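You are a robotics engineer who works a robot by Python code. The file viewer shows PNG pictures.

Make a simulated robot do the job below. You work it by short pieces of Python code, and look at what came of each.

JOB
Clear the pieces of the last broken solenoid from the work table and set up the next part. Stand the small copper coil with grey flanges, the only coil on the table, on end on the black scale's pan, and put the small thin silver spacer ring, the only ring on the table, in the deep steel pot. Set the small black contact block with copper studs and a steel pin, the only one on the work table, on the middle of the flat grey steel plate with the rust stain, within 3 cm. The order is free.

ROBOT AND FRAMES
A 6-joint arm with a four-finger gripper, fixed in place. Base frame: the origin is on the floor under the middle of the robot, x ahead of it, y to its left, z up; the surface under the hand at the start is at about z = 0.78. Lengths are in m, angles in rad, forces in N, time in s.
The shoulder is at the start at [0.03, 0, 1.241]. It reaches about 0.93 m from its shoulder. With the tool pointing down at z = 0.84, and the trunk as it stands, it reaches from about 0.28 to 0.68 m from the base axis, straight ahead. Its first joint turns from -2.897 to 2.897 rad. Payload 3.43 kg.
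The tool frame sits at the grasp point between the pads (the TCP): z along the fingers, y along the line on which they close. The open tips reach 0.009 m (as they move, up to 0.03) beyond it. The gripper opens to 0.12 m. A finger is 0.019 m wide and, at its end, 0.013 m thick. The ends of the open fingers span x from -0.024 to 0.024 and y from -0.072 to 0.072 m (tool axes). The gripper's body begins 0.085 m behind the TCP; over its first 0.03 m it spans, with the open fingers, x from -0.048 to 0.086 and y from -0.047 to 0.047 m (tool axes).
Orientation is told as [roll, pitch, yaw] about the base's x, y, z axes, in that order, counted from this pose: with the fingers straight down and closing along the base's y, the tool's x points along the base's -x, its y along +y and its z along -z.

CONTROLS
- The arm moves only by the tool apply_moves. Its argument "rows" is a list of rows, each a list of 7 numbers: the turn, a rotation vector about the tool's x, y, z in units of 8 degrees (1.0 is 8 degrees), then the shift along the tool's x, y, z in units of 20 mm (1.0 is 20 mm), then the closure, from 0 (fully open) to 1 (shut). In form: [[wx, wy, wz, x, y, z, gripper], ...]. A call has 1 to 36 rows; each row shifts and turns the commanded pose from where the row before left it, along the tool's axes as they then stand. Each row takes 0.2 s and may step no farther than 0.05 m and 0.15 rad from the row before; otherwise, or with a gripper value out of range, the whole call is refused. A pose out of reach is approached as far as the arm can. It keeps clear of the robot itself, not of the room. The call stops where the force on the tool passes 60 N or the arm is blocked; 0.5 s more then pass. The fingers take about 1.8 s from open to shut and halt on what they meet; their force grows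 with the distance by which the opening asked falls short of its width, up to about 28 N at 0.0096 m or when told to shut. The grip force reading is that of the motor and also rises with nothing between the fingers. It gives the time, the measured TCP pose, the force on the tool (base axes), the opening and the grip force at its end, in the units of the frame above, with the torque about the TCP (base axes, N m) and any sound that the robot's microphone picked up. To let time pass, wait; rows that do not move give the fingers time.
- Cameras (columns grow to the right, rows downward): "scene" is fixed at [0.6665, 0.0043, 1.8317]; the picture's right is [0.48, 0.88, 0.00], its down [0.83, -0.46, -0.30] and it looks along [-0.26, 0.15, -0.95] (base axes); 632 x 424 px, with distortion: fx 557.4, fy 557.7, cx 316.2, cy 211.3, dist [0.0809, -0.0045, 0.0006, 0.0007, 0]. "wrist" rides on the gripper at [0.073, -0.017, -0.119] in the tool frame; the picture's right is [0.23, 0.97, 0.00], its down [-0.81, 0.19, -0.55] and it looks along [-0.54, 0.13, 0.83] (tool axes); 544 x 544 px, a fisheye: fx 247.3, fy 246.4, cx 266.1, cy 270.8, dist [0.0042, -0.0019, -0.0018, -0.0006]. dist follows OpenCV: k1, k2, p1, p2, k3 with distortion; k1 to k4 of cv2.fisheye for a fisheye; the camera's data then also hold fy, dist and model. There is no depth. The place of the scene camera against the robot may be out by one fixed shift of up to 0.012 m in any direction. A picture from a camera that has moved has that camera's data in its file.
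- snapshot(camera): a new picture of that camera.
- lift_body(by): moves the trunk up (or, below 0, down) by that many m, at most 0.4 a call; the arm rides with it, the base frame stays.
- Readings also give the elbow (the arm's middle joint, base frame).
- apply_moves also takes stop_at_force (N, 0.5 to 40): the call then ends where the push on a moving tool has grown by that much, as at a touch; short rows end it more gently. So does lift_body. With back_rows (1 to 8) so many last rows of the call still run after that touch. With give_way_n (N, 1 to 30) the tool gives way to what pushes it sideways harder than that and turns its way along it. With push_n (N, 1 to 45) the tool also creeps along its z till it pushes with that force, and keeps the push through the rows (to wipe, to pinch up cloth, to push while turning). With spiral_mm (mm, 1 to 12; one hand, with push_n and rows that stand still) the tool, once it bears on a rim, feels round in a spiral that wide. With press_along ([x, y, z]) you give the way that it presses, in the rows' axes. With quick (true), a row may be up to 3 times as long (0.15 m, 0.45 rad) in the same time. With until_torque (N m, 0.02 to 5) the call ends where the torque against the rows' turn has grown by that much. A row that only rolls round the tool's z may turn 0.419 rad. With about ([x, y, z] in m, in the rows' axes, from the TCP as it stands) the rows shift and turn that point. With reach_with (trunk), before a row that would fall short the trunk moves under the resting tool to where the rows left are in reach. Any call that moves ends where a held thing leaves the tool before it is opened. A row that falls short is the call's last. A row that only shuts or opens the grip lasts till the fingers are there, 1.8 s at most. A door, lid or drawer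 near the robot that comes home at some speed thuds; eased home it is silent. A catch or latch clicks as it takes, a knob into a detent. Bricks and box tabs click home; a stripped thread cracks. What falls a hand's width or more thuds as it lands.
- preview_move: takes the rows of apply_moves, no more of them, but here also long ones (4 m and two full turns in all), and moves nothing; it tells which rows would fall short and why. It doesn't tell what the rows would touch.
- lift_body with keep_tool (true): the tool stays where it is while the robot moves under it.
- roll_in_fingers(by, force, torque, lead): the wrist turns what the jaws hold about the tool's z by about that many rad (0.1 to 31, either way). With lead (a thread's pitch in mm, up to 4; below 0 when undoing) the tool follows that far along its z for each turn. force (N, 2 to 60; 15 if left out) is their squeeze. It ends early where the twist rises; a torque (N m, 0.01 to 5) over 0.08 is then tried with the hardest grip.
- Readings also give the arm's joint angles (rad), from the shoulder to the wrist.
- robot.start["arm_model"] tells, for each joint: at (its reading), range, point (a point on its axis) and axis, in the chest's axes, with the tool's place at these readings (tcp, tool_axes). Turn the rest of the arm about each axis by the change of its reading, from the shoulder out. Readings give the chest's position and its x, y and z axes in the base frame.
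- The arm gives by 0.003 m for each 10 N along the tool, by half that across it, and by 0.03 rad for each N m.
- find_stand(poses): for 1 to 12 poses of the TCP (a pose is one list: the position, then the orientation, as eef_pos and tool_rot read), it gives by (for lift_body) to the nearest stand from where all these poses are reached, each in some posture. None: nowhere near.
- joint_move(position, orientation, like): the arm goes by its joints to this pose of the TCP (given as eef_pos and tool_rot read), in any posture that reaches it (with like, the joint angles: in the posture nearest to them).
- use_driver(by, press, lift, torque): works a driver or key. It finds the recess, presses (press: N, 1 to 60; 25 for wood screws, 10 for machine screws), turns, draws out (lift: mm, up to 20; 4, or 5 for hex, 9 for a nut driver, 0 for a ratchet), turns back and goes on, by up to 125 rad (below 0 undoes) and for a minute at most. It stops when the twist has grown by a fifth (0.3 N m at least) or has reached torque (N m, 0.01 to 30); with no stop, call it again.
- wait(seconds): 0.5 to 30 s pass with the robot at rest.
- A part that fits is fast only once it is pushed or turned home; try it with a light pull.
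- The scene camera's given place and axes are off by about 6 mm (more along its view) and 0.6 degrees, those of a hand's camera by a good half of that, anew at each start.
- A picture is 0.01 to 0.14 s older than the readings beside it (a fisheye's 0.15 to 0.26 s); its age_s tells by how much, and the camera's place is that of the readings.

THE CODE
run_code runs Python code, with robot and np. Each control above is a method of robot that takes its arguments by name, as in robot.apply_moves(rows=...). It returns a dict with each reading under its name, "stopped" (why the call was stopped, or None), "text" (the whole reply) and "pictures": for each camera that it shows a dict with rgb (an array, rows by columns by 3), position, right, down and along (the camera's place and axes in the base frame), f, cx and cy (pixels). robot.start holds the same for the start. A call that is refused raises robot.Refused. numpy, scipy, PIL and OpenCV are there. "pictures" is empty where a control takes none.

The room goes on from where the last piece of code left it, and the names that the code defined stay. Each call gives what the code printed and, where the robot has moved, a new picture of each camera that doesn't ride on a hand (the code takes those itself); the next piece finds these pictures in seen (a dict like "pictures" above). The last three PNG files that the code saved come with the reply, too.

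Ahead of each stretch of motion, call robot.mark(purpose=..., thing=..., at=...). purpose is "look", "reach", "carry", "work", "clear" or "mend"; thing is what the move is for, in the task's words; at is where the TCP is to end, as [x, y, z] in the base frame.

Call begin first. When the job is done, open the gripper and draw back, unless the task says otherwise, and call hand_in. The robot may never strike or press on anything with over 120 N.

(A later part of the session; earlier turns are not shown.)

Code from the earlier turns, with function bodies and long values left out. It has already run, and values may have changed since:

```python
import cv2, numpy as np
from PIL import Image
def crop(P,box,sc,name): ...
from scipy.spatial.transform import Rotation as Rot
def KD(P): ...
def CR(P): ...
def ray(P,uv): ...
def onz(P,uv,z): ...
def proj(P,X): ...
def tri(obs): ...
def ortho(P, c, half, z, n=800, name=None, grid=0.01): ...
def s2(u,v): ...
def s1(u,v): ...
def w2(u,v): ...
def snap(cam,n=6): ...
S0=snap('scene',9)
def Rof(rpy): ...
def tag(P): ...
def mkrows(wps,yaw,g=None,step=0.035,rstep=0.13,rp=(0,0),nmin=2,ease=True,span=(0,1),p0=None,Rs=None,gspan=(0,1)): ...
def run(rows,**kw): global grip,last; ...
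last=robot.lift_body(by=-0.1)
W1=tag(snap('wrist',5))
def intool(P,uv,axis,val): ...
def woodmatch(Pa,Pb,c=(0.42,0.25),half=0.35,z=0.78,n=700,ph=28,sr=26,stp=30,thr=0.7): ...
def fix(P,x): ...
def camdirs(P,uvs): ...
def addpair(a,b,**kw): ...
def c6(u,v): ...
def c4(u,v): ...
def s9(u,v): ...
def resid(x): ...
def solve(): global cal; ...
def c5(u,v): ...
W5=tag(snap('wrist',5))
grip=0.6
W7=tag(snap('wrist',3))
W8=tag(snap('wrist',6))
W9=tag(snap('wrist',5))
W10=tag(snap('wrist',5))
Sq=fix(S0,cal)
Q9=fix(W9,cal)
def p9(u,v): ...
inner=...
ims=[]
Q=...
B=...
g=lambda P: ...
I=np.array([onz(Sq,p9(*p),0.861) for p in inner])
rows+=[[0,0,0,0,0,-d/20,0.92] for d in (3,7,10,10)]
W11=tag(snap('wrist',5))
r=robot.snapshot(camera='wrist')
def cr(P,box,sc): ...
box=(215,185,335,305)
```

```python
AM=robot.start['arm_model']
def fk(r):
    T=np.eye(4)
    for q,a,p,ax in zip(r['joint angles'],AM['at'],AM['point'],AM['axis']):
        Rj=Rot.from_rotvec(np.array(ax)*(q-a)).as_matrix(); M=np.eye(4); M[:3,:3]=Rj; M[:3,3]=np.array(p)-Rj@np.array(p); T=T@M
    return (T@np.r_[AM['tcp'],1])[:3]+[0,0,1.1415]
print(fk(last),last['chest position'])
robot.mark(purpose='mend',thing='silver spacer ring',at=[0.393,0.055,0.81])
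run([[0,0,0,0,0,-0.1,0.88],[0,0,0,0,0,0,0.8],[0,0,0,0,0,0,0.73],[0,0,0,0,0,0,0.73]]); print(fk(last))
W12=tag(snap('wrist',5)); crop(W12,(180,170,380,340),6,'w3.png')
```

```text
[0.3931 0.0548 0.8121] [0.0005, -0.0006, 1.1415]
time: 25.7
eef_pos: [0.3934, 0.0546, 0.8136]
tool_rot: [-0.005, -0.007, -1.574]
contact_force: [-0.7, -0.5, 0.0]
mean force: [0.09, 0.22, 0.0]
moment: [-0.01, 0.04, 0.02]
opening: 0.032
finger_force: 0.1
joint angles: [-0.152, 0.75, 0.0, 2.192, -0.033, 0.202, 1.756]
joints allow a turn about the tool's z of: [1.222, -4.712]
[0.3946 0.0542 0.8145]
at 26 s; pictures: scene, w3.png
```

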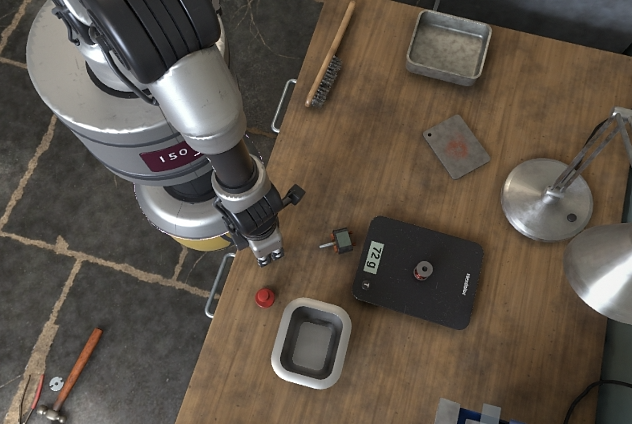

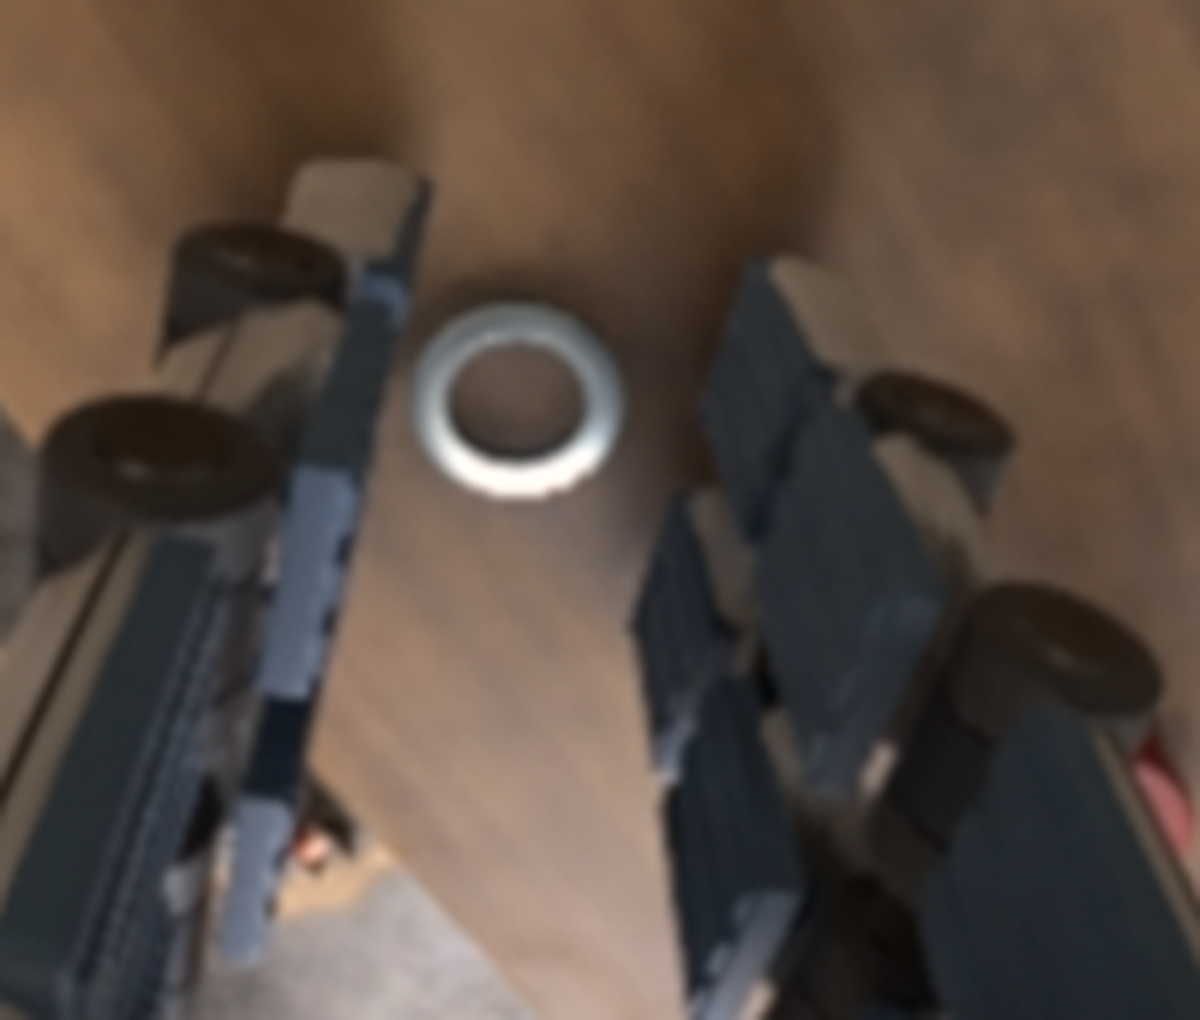

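```python
Rs=Rof([-0.004,-0.007,-1.574]); rv=Rot.from_matrix(Rs.T@Rof([0,0,-1.574])).as_rotvec()/np.radians(8)
rows=[[*map(float,rv),0,-0.08,0.17,0.73]]+[[0,0,0,0,0,0,0.73]]*3+[[0,0,0,0,0,0,g] for g in (0.79,0.853,0.853,0.853,0.853)]
run(rows,push_n=4); print(fk(last))
W13=tag(snap('wrist',5)); crop(W13,(180,170,380,340),6,'w3.png')
```

```text
time: 28.5
eef_pos: [0.3921, 0.0542, 0.8101]
tool_rot: [-0.001, 0.001, -1.572]
contact_force: [-1.0, 0.5, 2.1]
mean force: [-0.18, 0.59, 4.14]
moment: [-0.02, 0.0, -0.01]
opening: 0.0203
finger_force: 6.0
joint angles: [-0.148, 0.759, 0.0, 2.199, 0.002, 0.183, 1.717]
joints allow a turn about the tool's z of: [1.222, -4.712]
[0.3924 0.0541 0.8105]
at 29 s; pictures: scene, w3.png
```

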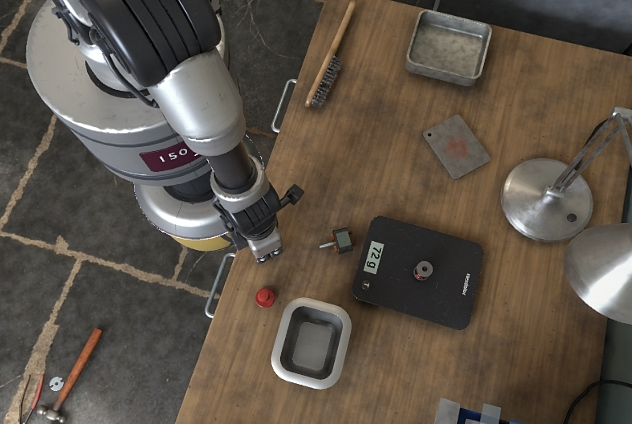

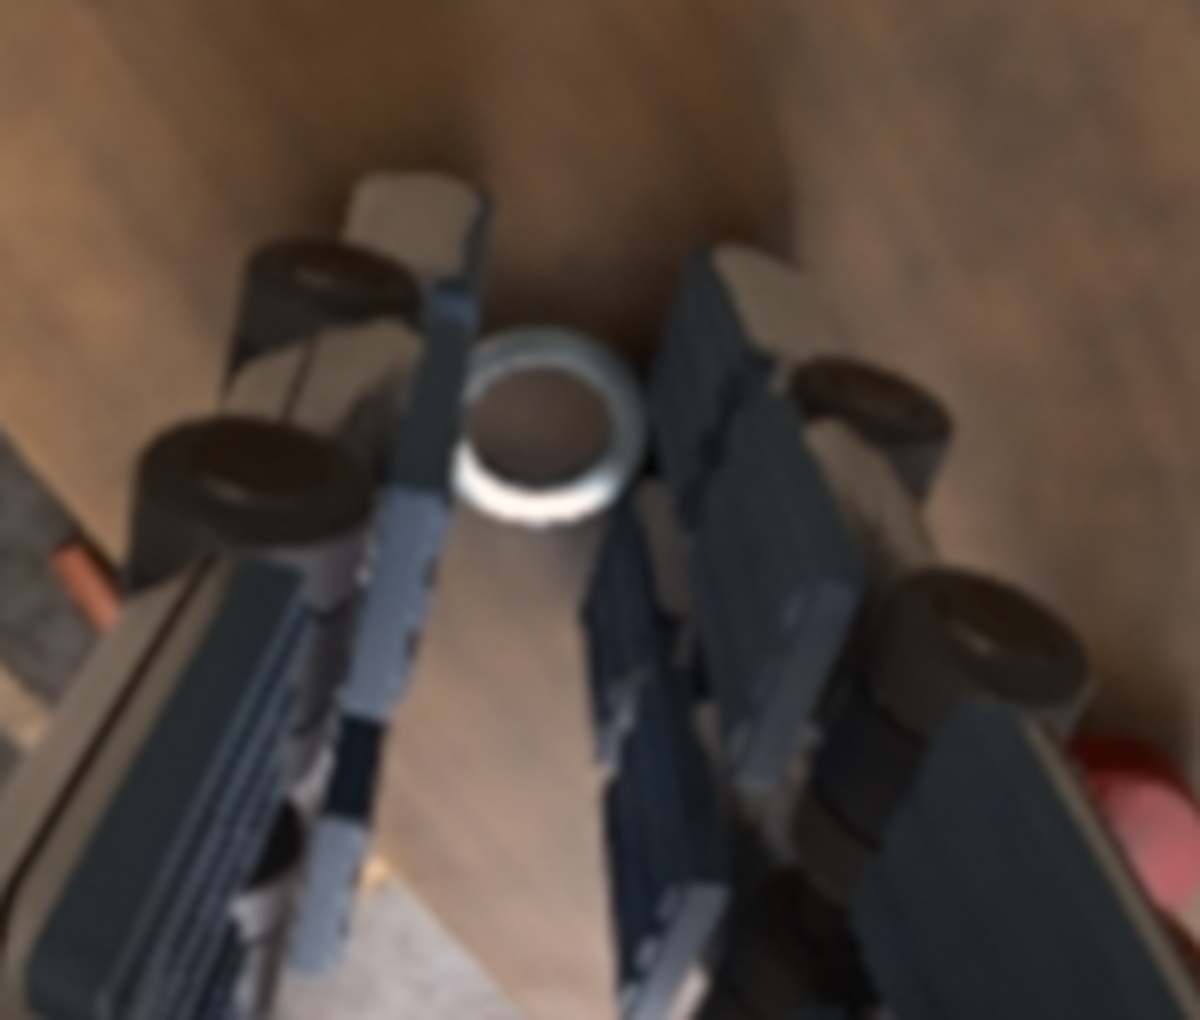

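```python
robot.mark(purpose='carry',thing='silver spacer ring',at=[0.596,0.048,0.815])
run([[0,0,0,0,0,-d/20,grip] for d in (2,4,7,9,8)])
W14=tag(snap('wrist',5)); crop(W14,(180,170,380,340),6,'w3.png')
```

```text
time: 29.9
eef_pos: [0.3921, 0.0542, 0.839]
tool_rot: [0.001, 0.001, -1.572]
contact_force: [-0.2, 0.2, 0.1]
moment: [-0.03, -0.04, -0.04]
opening: 0.0203
finger_force: 0.1
joint angles: [-0.148, 0.672, 0.0, 2.222, 0.003, 0.248, 1.717]
joints allow a turn about the tool's z of: [1.222, -4.712]
at 30 s; pictures: scene, w3.png
```

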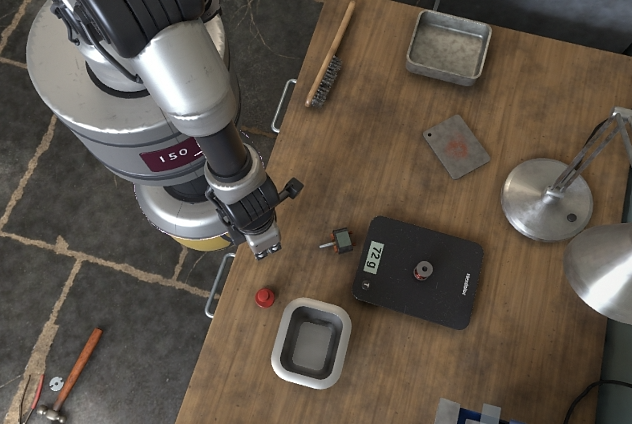

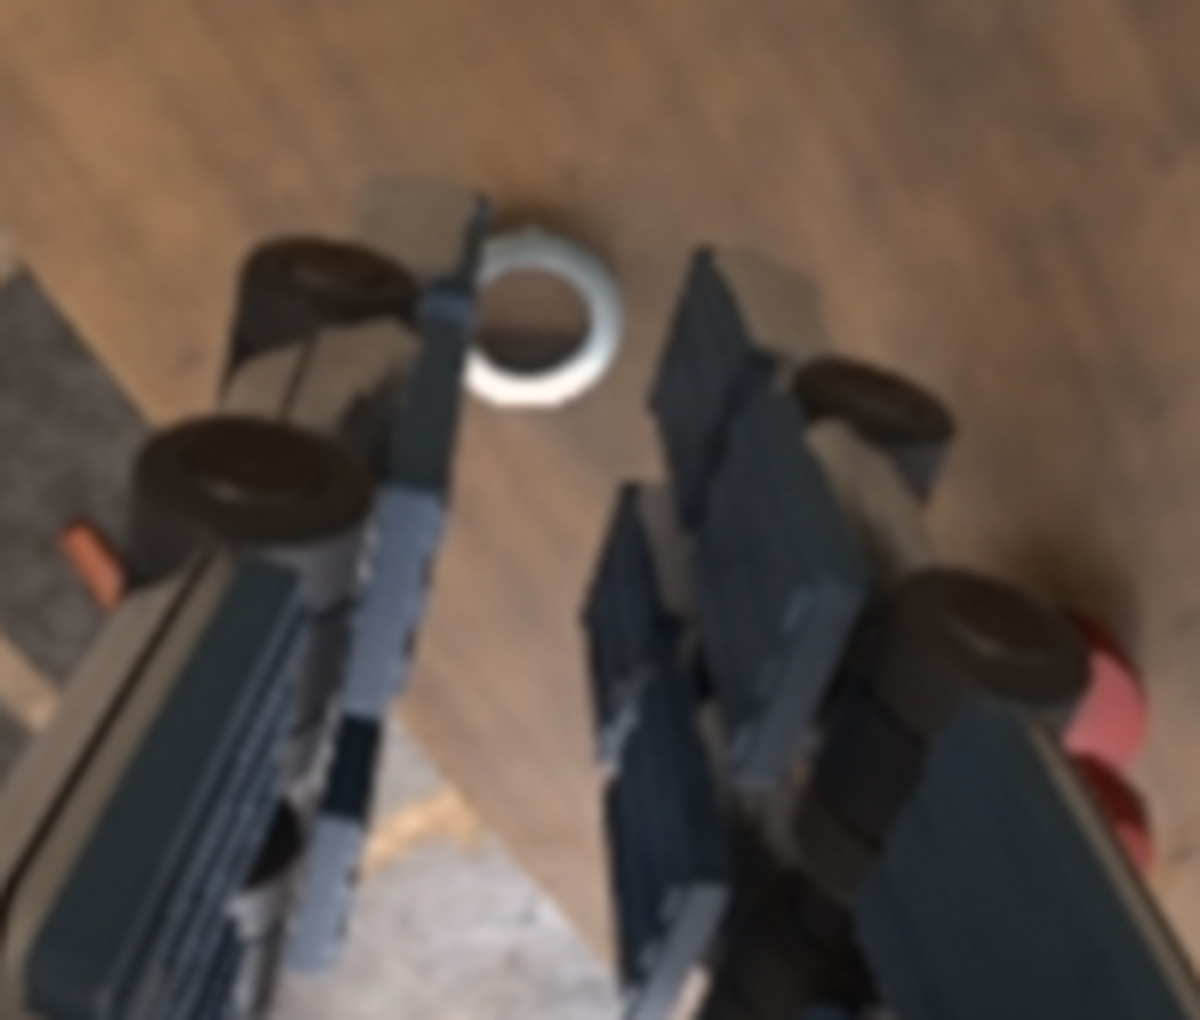

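```python
def edge(P,row,c0,c1):
    g=np.log(P['rgb'][row-1:row+2,c0:c1].astype(float).mean((0,2))+1); g=np.exp(g); d=np.abs(np.diff(g)); i=d.argmax(); lo=max(i-3,0); w=d[lo:i+4]**2
    return c0+.5+(np.arange(lo,lo+len(w))*w).sum()/w.sum()
for n in 'W9 W12 W10 W13 W14 W11'.split():
    P=globals()[n]; o=(P['open'] if n!='W10' else .02)-0.02
    L=int(180+135/6-o*1350); R=int(180+1088/6+o*1050); R2=int(180+948/6+o*880)
    a,b,c=edge(P,int(251-o*300),L-7,L+7),edge(P,int(280+o*300),R-7,R+7),edge(P,int(241+o*200),R2-7,R2+7)
    print(n,P['open'],round(a,2),round(b,2),round(c,2),round(b-a,2))
print(onz(fix(W14,cal),c6(530,318),0.7835),onz(fix(W13,cal),c6(538,426),0.7835))
print(last['text'])
```

```text
W9 0.0331 184.72 374.46 349.29 189.75
W12 0.032 186.26 373.4 348.5 187.14
W10 0.0142 202.47 360.38 337.93 157.91
W13 0.0203 201.87 360.71 338.16 158.84
W14 0.0203 201.52 361.71 338.53 160.19
W11 0.0099 215.69 349.4 329.38 133.71
[0.392  0.0538 0.7835] [0.3931 0.0529 0.7835]
time: 29.9
eef_pos: [0.3921, 0.0542, 0.839]
tool_rot: [0.001, 0.001, -1.572]
contact_force: [-0.2, 0.2, 0.1]
moment: [-0.03, -0.04, -0.04]
opening: 0.0203
finger_force: 0.1
joint angles: [-0.148, 0.672, 0.0, 2.222, 0.003, 0.248, 1.717]
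elbow: [0.2772, 0.0387, 1.3936]
joints allow a turn about the tool's z of: [1.222, -4.712]
trunk travel left (down, up): [-0.052, 0.388]
chest position: [0.0005, -0.0006, 1.1416]
chest axes: [[1.0, 0.0, 0.0001], [0.0, 1.0, 0.0], [-0.0001, 0.0, 1.0]]
at 30 s; pictures: none, as the robot has not moved
```

```python
robot.mark(purpose='mend',thing='silver spacer ring',at=[0.392,0.054,0.81])
rows=[[0,0,0,0,0,d/20,0.75] for d in (5,8,8,5,2.5)]
run(rows); print(fk(last))
run([[0,0,0,0,0,0,0.75]]*2+[[0,0,0,0,0,0,0.868]]*4,push_n=3); print(fk(last))
W15=tag(snap('wrist',5)); crop(W15,(180,170,380,340),6,'w3.png')
def knk(P):
    a,b=edge(P,251,195,209),edge(P,280,354,368); print('knuckles',round(b-a,2))
knk(W15)
```

```text
time: 31.3
eef_pos: [0.392, 0.0549, 0.8092]
tool_rot: [-0.001, 0.001, -1.572]
contact_force: [0.0, -0.4, 0.5]
moment: [0.01, 0.02, 0.02]
opening: 0.0294
finger_force: 0.0
joint angles: [-0.15, 0.757, 0.0, 2.201, 0.003, 0.183, 1.719]
joints allow a turn about the tool's z of: [1.222, -4.712]
[0.3918 0.0548 0.8111]
time: 33.3
eef_pos: [0.3918, 0.0549, 0.8087]
tool_rot: [-0.001, 0.001, -1.572]
contact_force: [0.1, -0.6, 3.1]
mean force: [0.05, 0.04, 2.54]
moment: [0.01, 0.0, -0.01]
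opening: 0.0203
finger_force: 10.4
joint angles: [-0.15, 0.759, 0.0, 2.201, 0.0, 0.182, 1.723]
joints allow a turn about the tool's z of: [1.222, -4.712]
[0.3914 0.0546 0.8103]
knuckles 158.19
at 33 s; pictures: scene, w3.png
```

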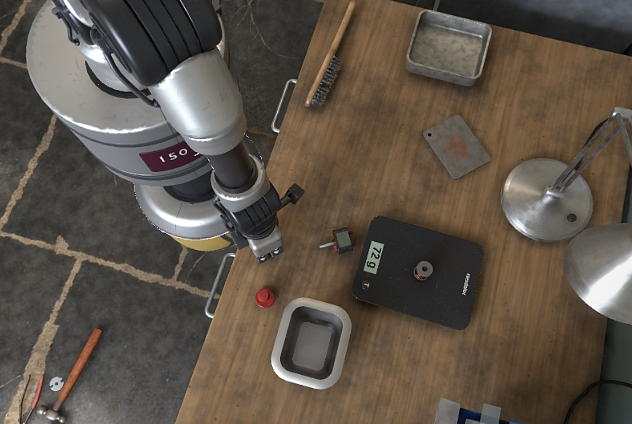

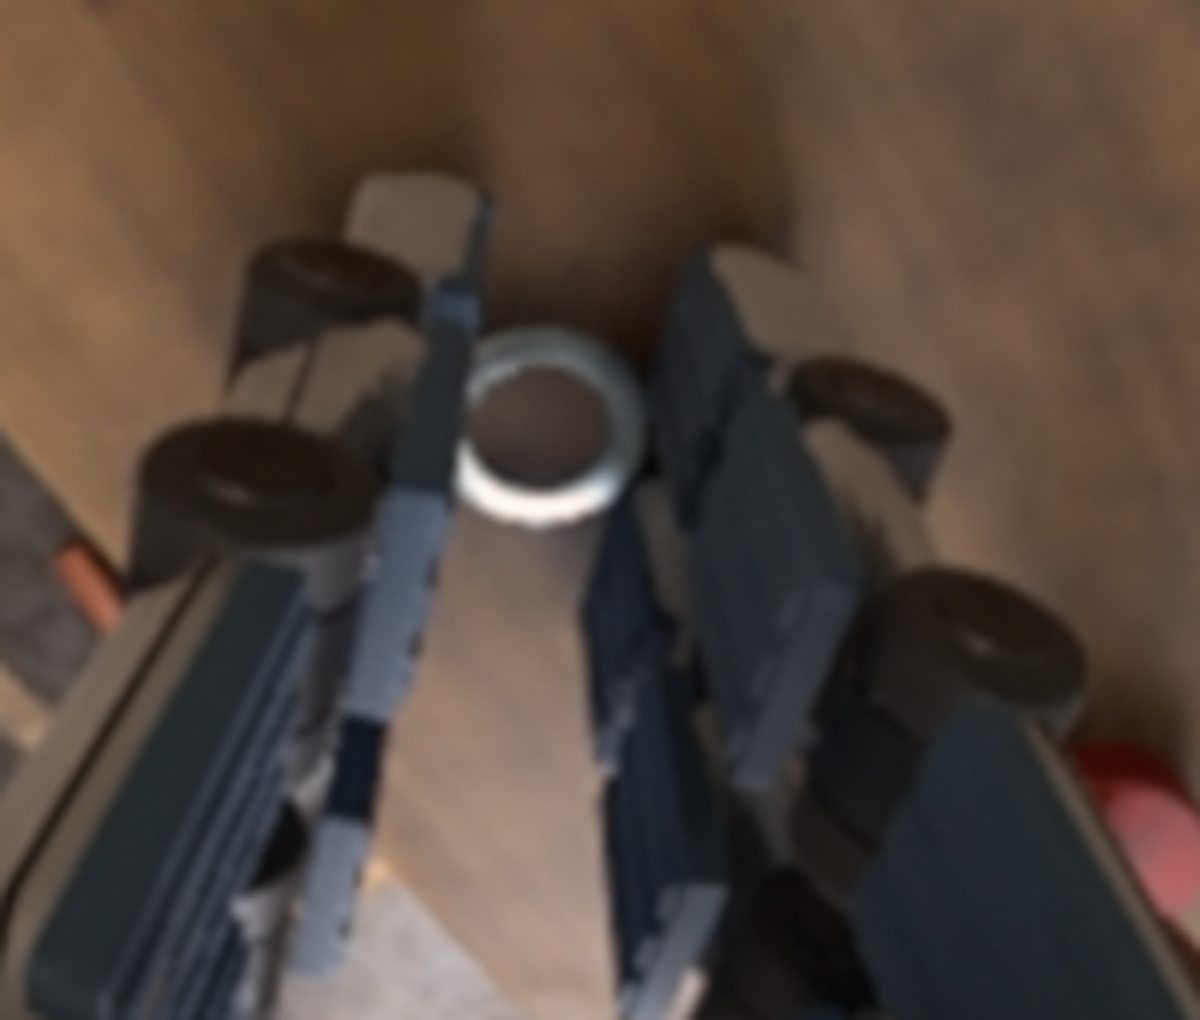

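```python
robot.mark(purpose='carry',thing='silver spacer ring',at=[0.596,0.048,0.815])
run([[0,0,0,0,0,-d/20,grip] for d in (1.5,3,5,5.5)])
W16=tag(snap('wrist',5)); crop(W16,(180,170,380,340),6,'w3.png'); knk(W16)
```

```text
time: 34.5
eef_pos: [0.3922, 0.0546, 0.8246]
tool_rot: [-0.001, 0.001, -1.572]
contact_force: [0.0, 0.1, 0.6]
moment: [-0.02, 0.01, 0.04]
opening: 0.0203
finger_force: 10.5
joint angles: [-0.152, 0.717, 0.0, 2.213, 0.0, 0.211, 1.723]
joints allow a turn about the tool's z of: [1.222, -4.712]
knuckles 158.25
at 34 s; pictures: scene, w3.png
```

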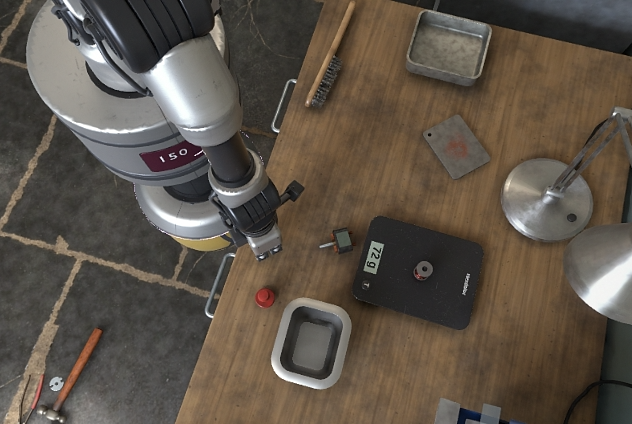

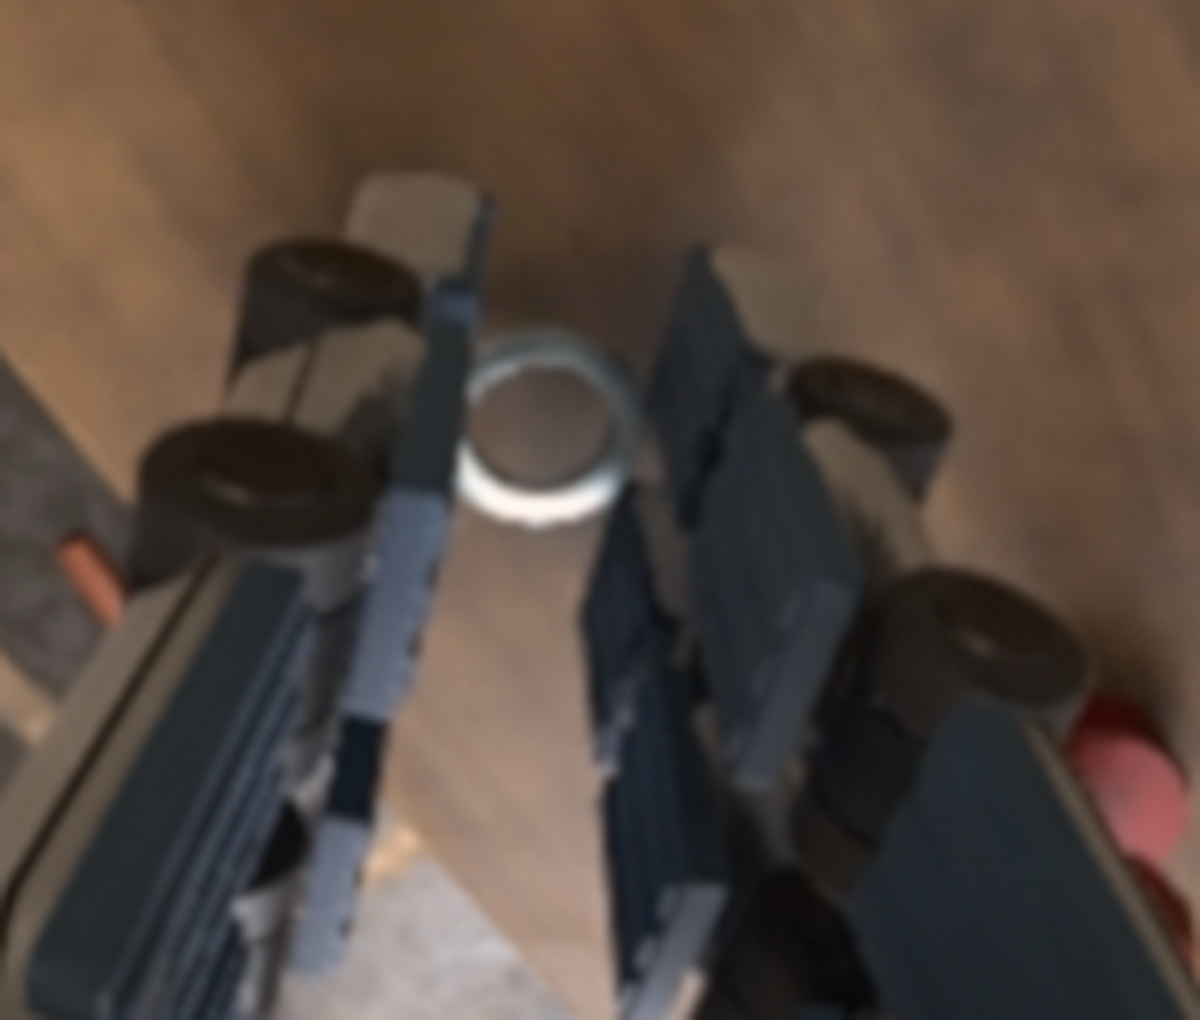

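```python
print([intool(fix(W16,cal),c6(*uv),0,0.026) for uv in [(1085,660),(137,490),(946,425)]])
run(mkrows([[0.392,0.0546,0.93],[0.50,0.051,0.94],[0.596,0.048,0.935],[0.596,0.048,0.885]],np.radians(-132),step=0.03,span=(0.15,0.85)))
W17=tag(snap('wrist',5)); crop(W17,(0,0,544,544),2,'w2.png'); knk(W17)
c=last['eef_pos']
Image.fromarray(np.hstack([ortho(fix(W17,cal),c[:2],0.1,z,700,None,0.02) for z in (0.861,0.784)])).save('o.png')
```

```text
[array([ 0.026 ,  0.0269, -0.0431]), array([ 0.026 , -0.0309, -0.0462]), array([ 0.026 ,  0.0256, -0.0109])]
time: 37.8
eef_pos: [0.5942, 0.048, 0.8836]
tool_rot: [0.0, 0.002, -2.298]
contact_force: [-0.8, 0.1, 0.0]
moment: [0.0, -0.03, -0.01]
opening: 0.0203
finger_force: 10.2
joint angles: [-0.086, 0.916, 0.0, 1.405, 0.002, 0.82, 2.382]
joints allow a turn about the tool's z of: [0.524, -5.411]
knuckles 158.8
at 38 s; pictures: scene, w2.png, o.png
```

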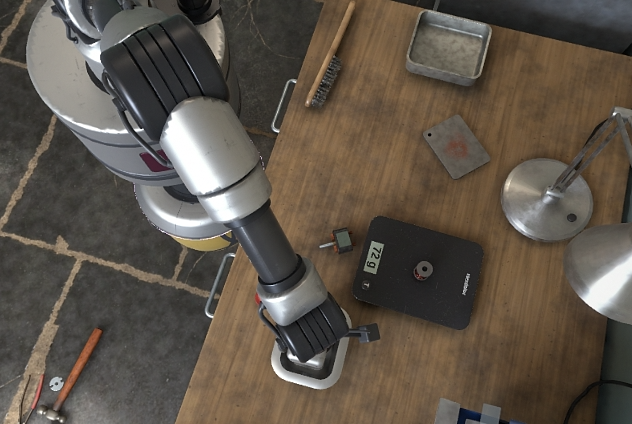

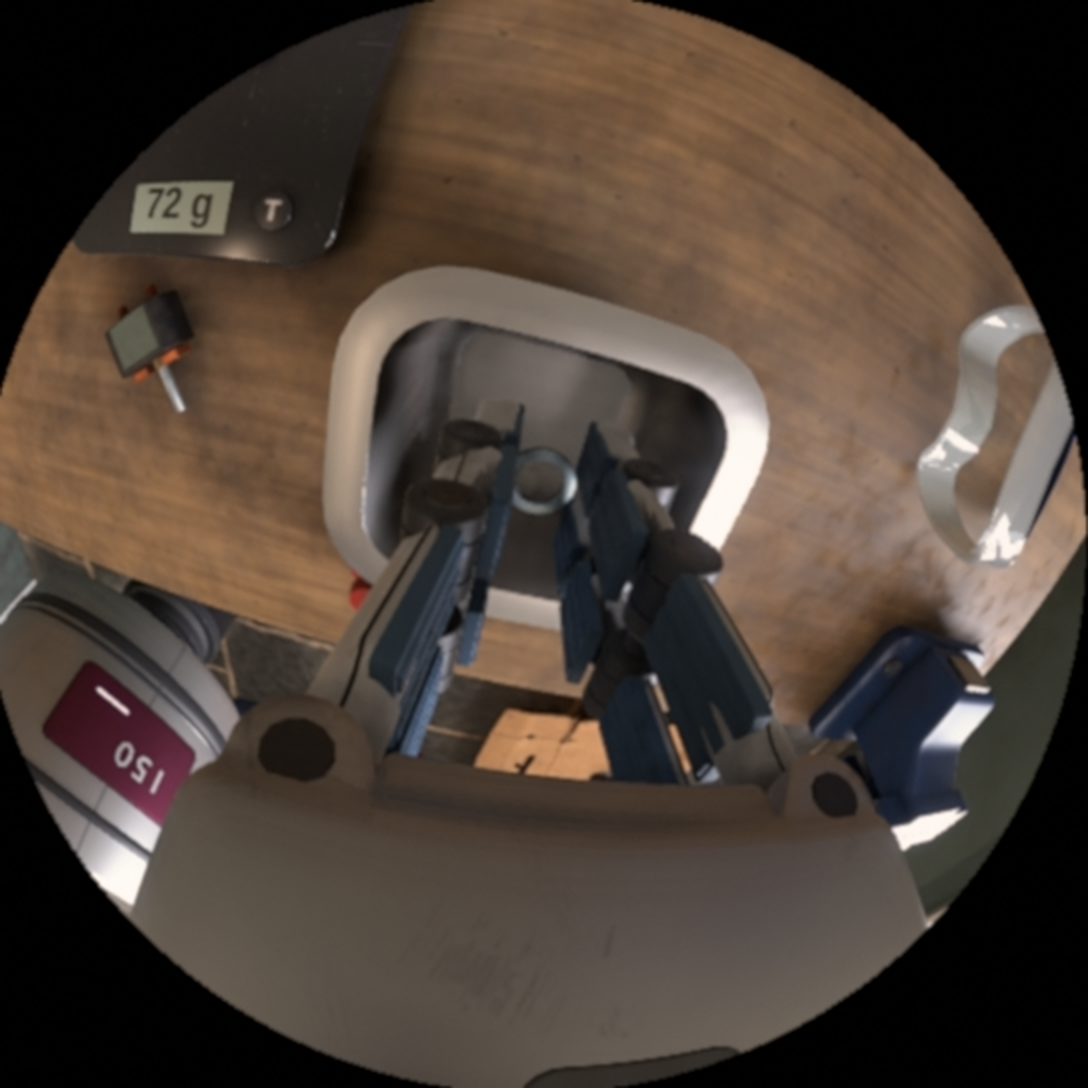

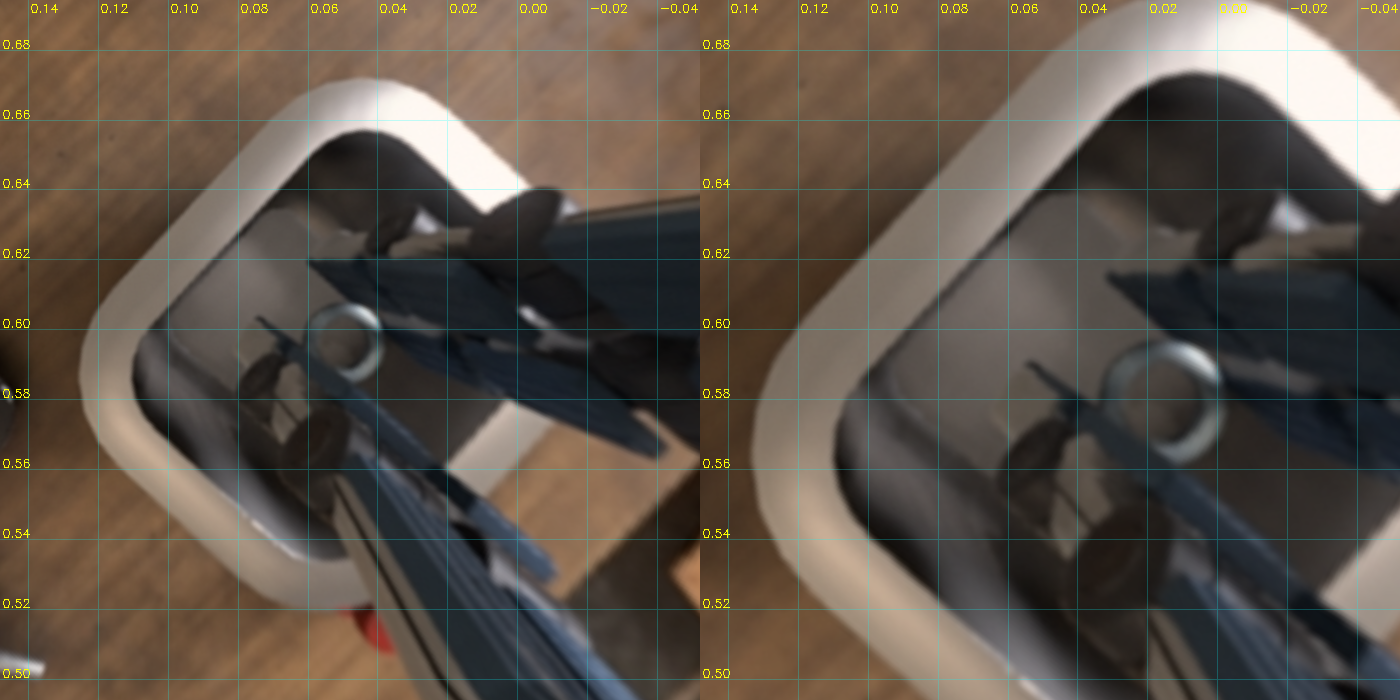

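```python
run(mkrows([[0.595,0.049,0.823]],np.radians(-132),step=0.018))
n=int(round((fk(last)[2]-0.8110)/0.002))
run([[0,0,0,0,0,0.1,grip]]*n,stop_at_force=2.5); print(fk(last))
W18=tag(snap('wrist',4)); crop(W18,(120,100,420,400),3,'w2.png')
```

```text
time: 39.2
eef_pos: [0.5957, 0.0491, 0.8242]
tool_rot: [0.003, 0.001, -2.309]
contact_force: [0.3, 0.4, 0.2]
moment: [0.01, -0.01, -0.05]
opening: 0.0203
finger_force: 10.2
joint angles: [-0.087, 1.031, 0.0, 1.381, -0.005, 0.724, 2.4]
joints allow a turn about the tool's z of: [0.524, -5.411]
time: 41.1
eef_pos: [0.5956, 0.0507, 0.8136]
tool_rot: [0.003, 0.001, -2.309]
contact_force: [0.4, 0.3, 0.3]
moment: [0.0, 0.03, 0.02]
opening: 0.0203
finger_force: 10.4
joint angles: [-0.091, 1.052, 0.0, 1.375, -0.005, 0.71, 2.403]
joints allow a turn about the tool's z of: [0.524, -5.411]
stopped in row 7: the force on the tool changed by as much as was asked; the commanded pose now lies on the row's line, as far along as the tool got
[0.5961 0.0508 0.8145]
at 41 s; pictures: scene, w2.png
```

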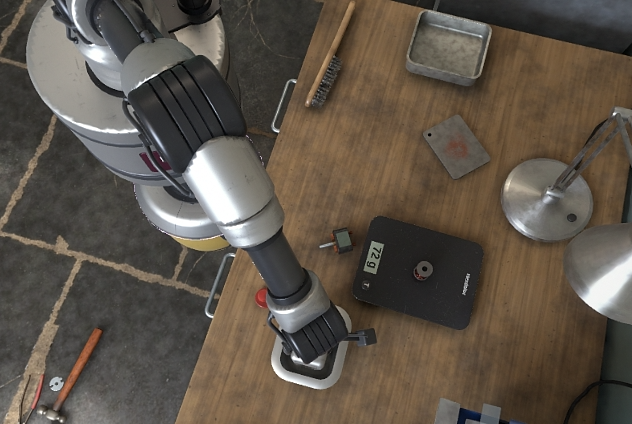

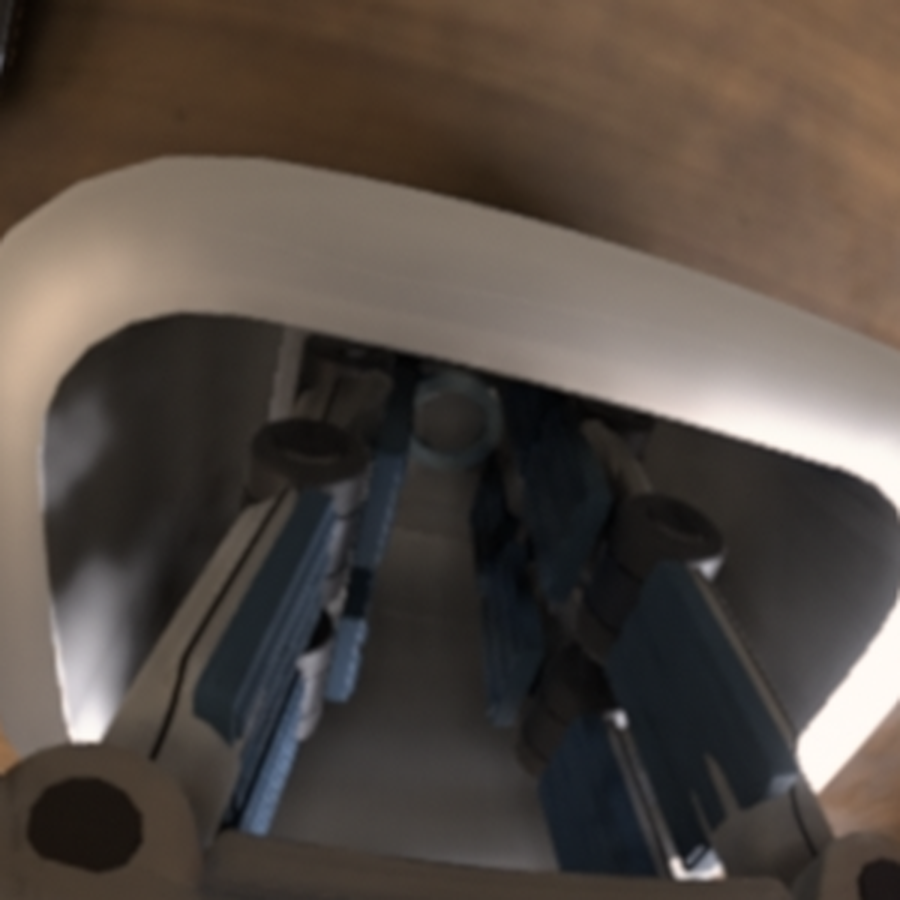

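```python
views=[S0,W1,W5,W8,W17,W7]
ims=[ortho(fix(P,cal),(0.453,0.19),0.06,0.808,600,None,0.01) for P in views]
Image.fromarray(np.uint8(255*(np.vstack([np.hstack(ims[:3]),np.hstack(ims[3:])])/255.)**0.65)).save('o.png')
ims=[cr(W8,(350,30,450,130),6),cr(W5,(40,130,140,230),6),cr(W17,(25,120,125,220),6)]
Image.fromarray(np.hstack(ims)).save('o2.png')
```

```text
at 41 s; pictures: o.png, o2.png
```

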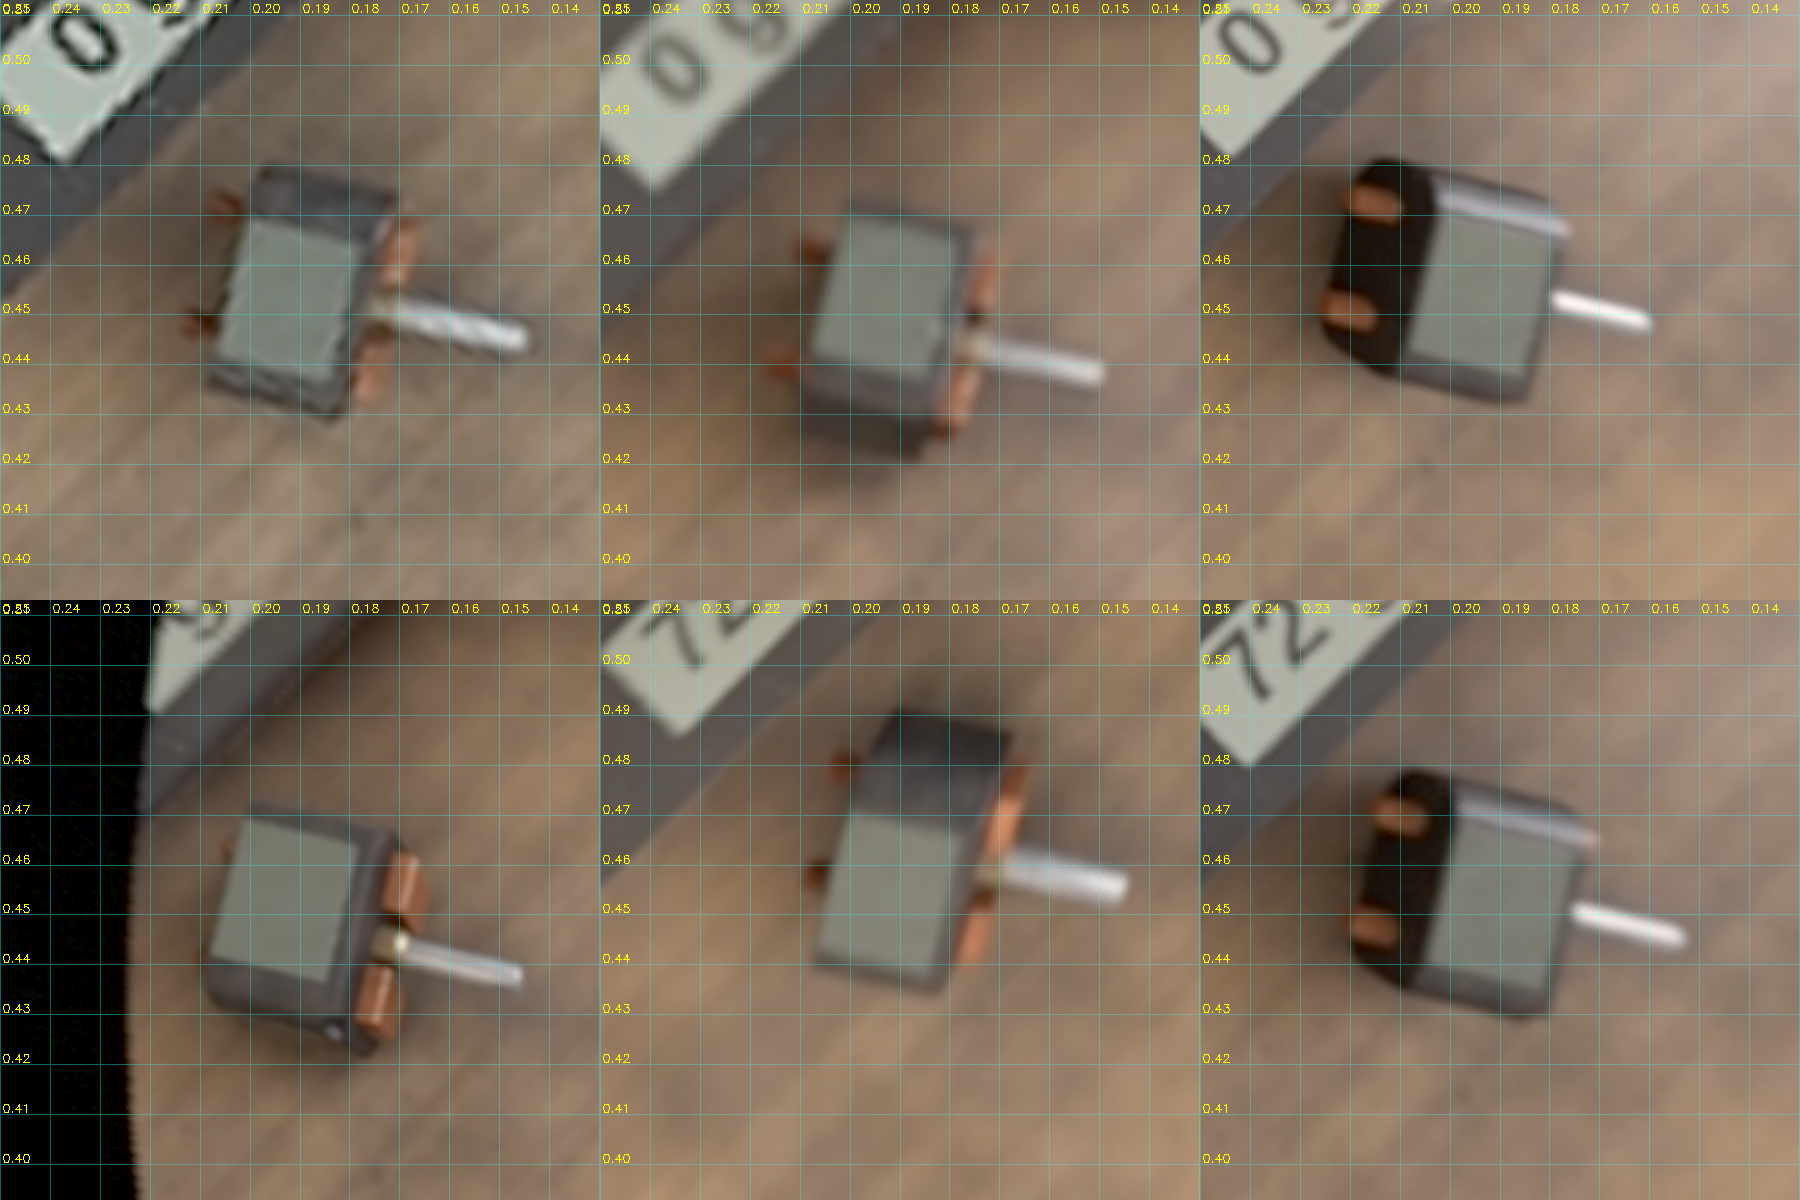

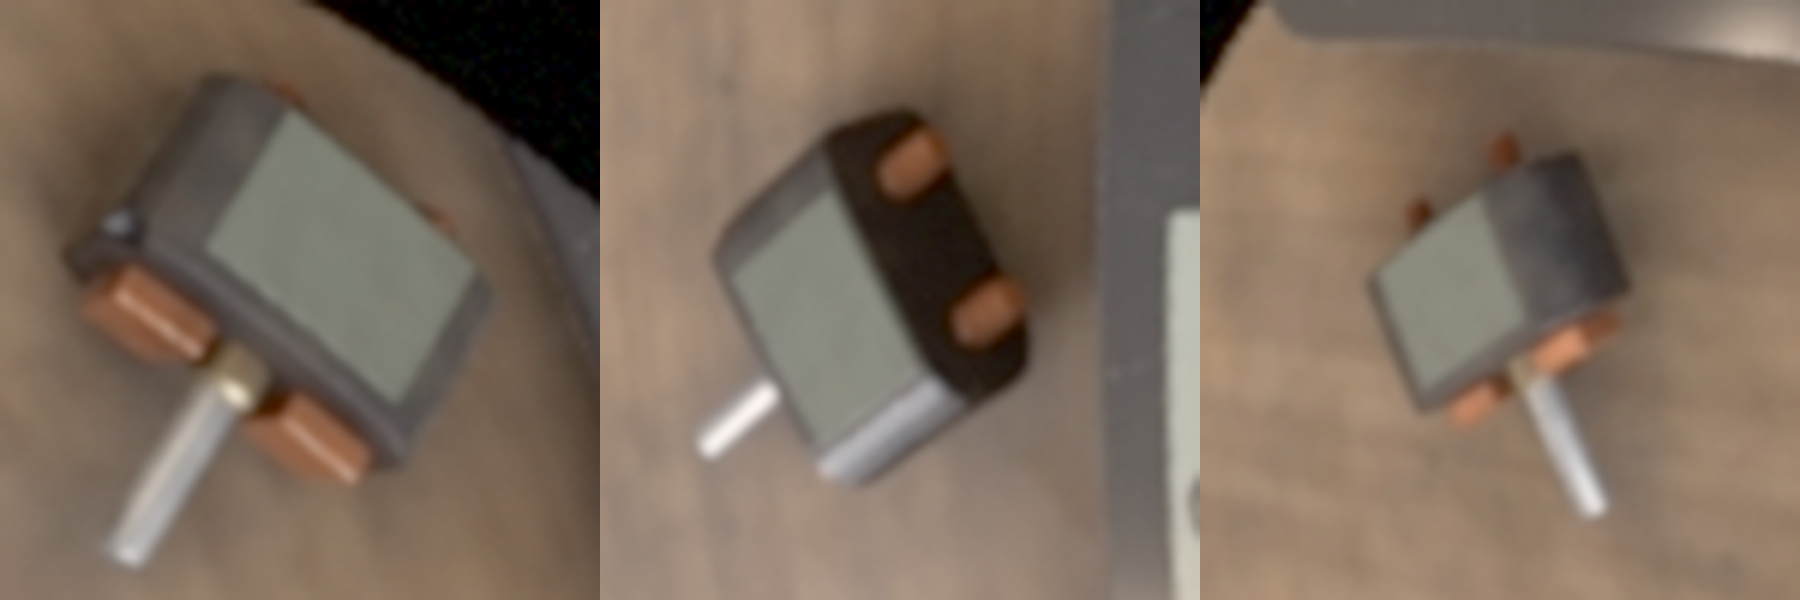

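```python
robot.mark(purpose='clear',thing='silver spacer ring',at=[0.596,0.05,0.91])
rows=[[0,0,0,0,0,0,0.76]]*2; grip=0.76
rows+=mkrows([[0.5956,0.0505,0.908]],-2.309,step=0.028)
run(rows)
W19=tag(snap('wrist',3)); crop(W19,(150,110,400,360),3,'w1.png')
robot.mark(purpose='reach',thing='black contact block',at=[0.452,0.188,0.817])
run(mkrows([[0.56,0.09,0.935],[0.46,0.18,0.925],[0.452,0.188,0.858]],np.radians(-103),g=0.55,step=0.035,span=(0.05,0.85),gspan=(0.3,0.8)))
W20=tag(snap('wrist',6)); crop(W20,(160,130,400,370),5,'w2.png')
S20=snap('scene',5); crop(S20,(240,200,480,400),4,'s2.png')
```

```text
time: 43.2
eef_pos: [0.5961, 0.0497, 0.9083]
tool_rot: [0.0, 0.0, -2.307]
contact_force: [-0.2, -0.2, 0.1]
moment: [0.0, 0.0, -0.01]
opening: 0.0288
finger_force: 0.1
joint angles: [-0.087, 0.873, 0.0, 1.401, 0.002, 0.866, 2.393]
joints allow a turn about the tool's z of: [0.524, -5.411]
time: 45.5
eef_pos: [0.4504, 0.1886, 0.8577]
tool_rot: [0.003, -0.001, -1.799]
contact_force: [0.6, 0.8, 0.1]
moment: [-0.04, -0.01, -0.04]
opening: 0.0537
finger_force: 0.1
joint angles: [-0.421, 0.754, 0.0, 1.878, -0.005, 0.508, 2.225]
joints allow a turn about the tool's z of: [0.698, -5.236]
at 46 s; pictures: scene, w1.png, w2.png, s2.png
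```

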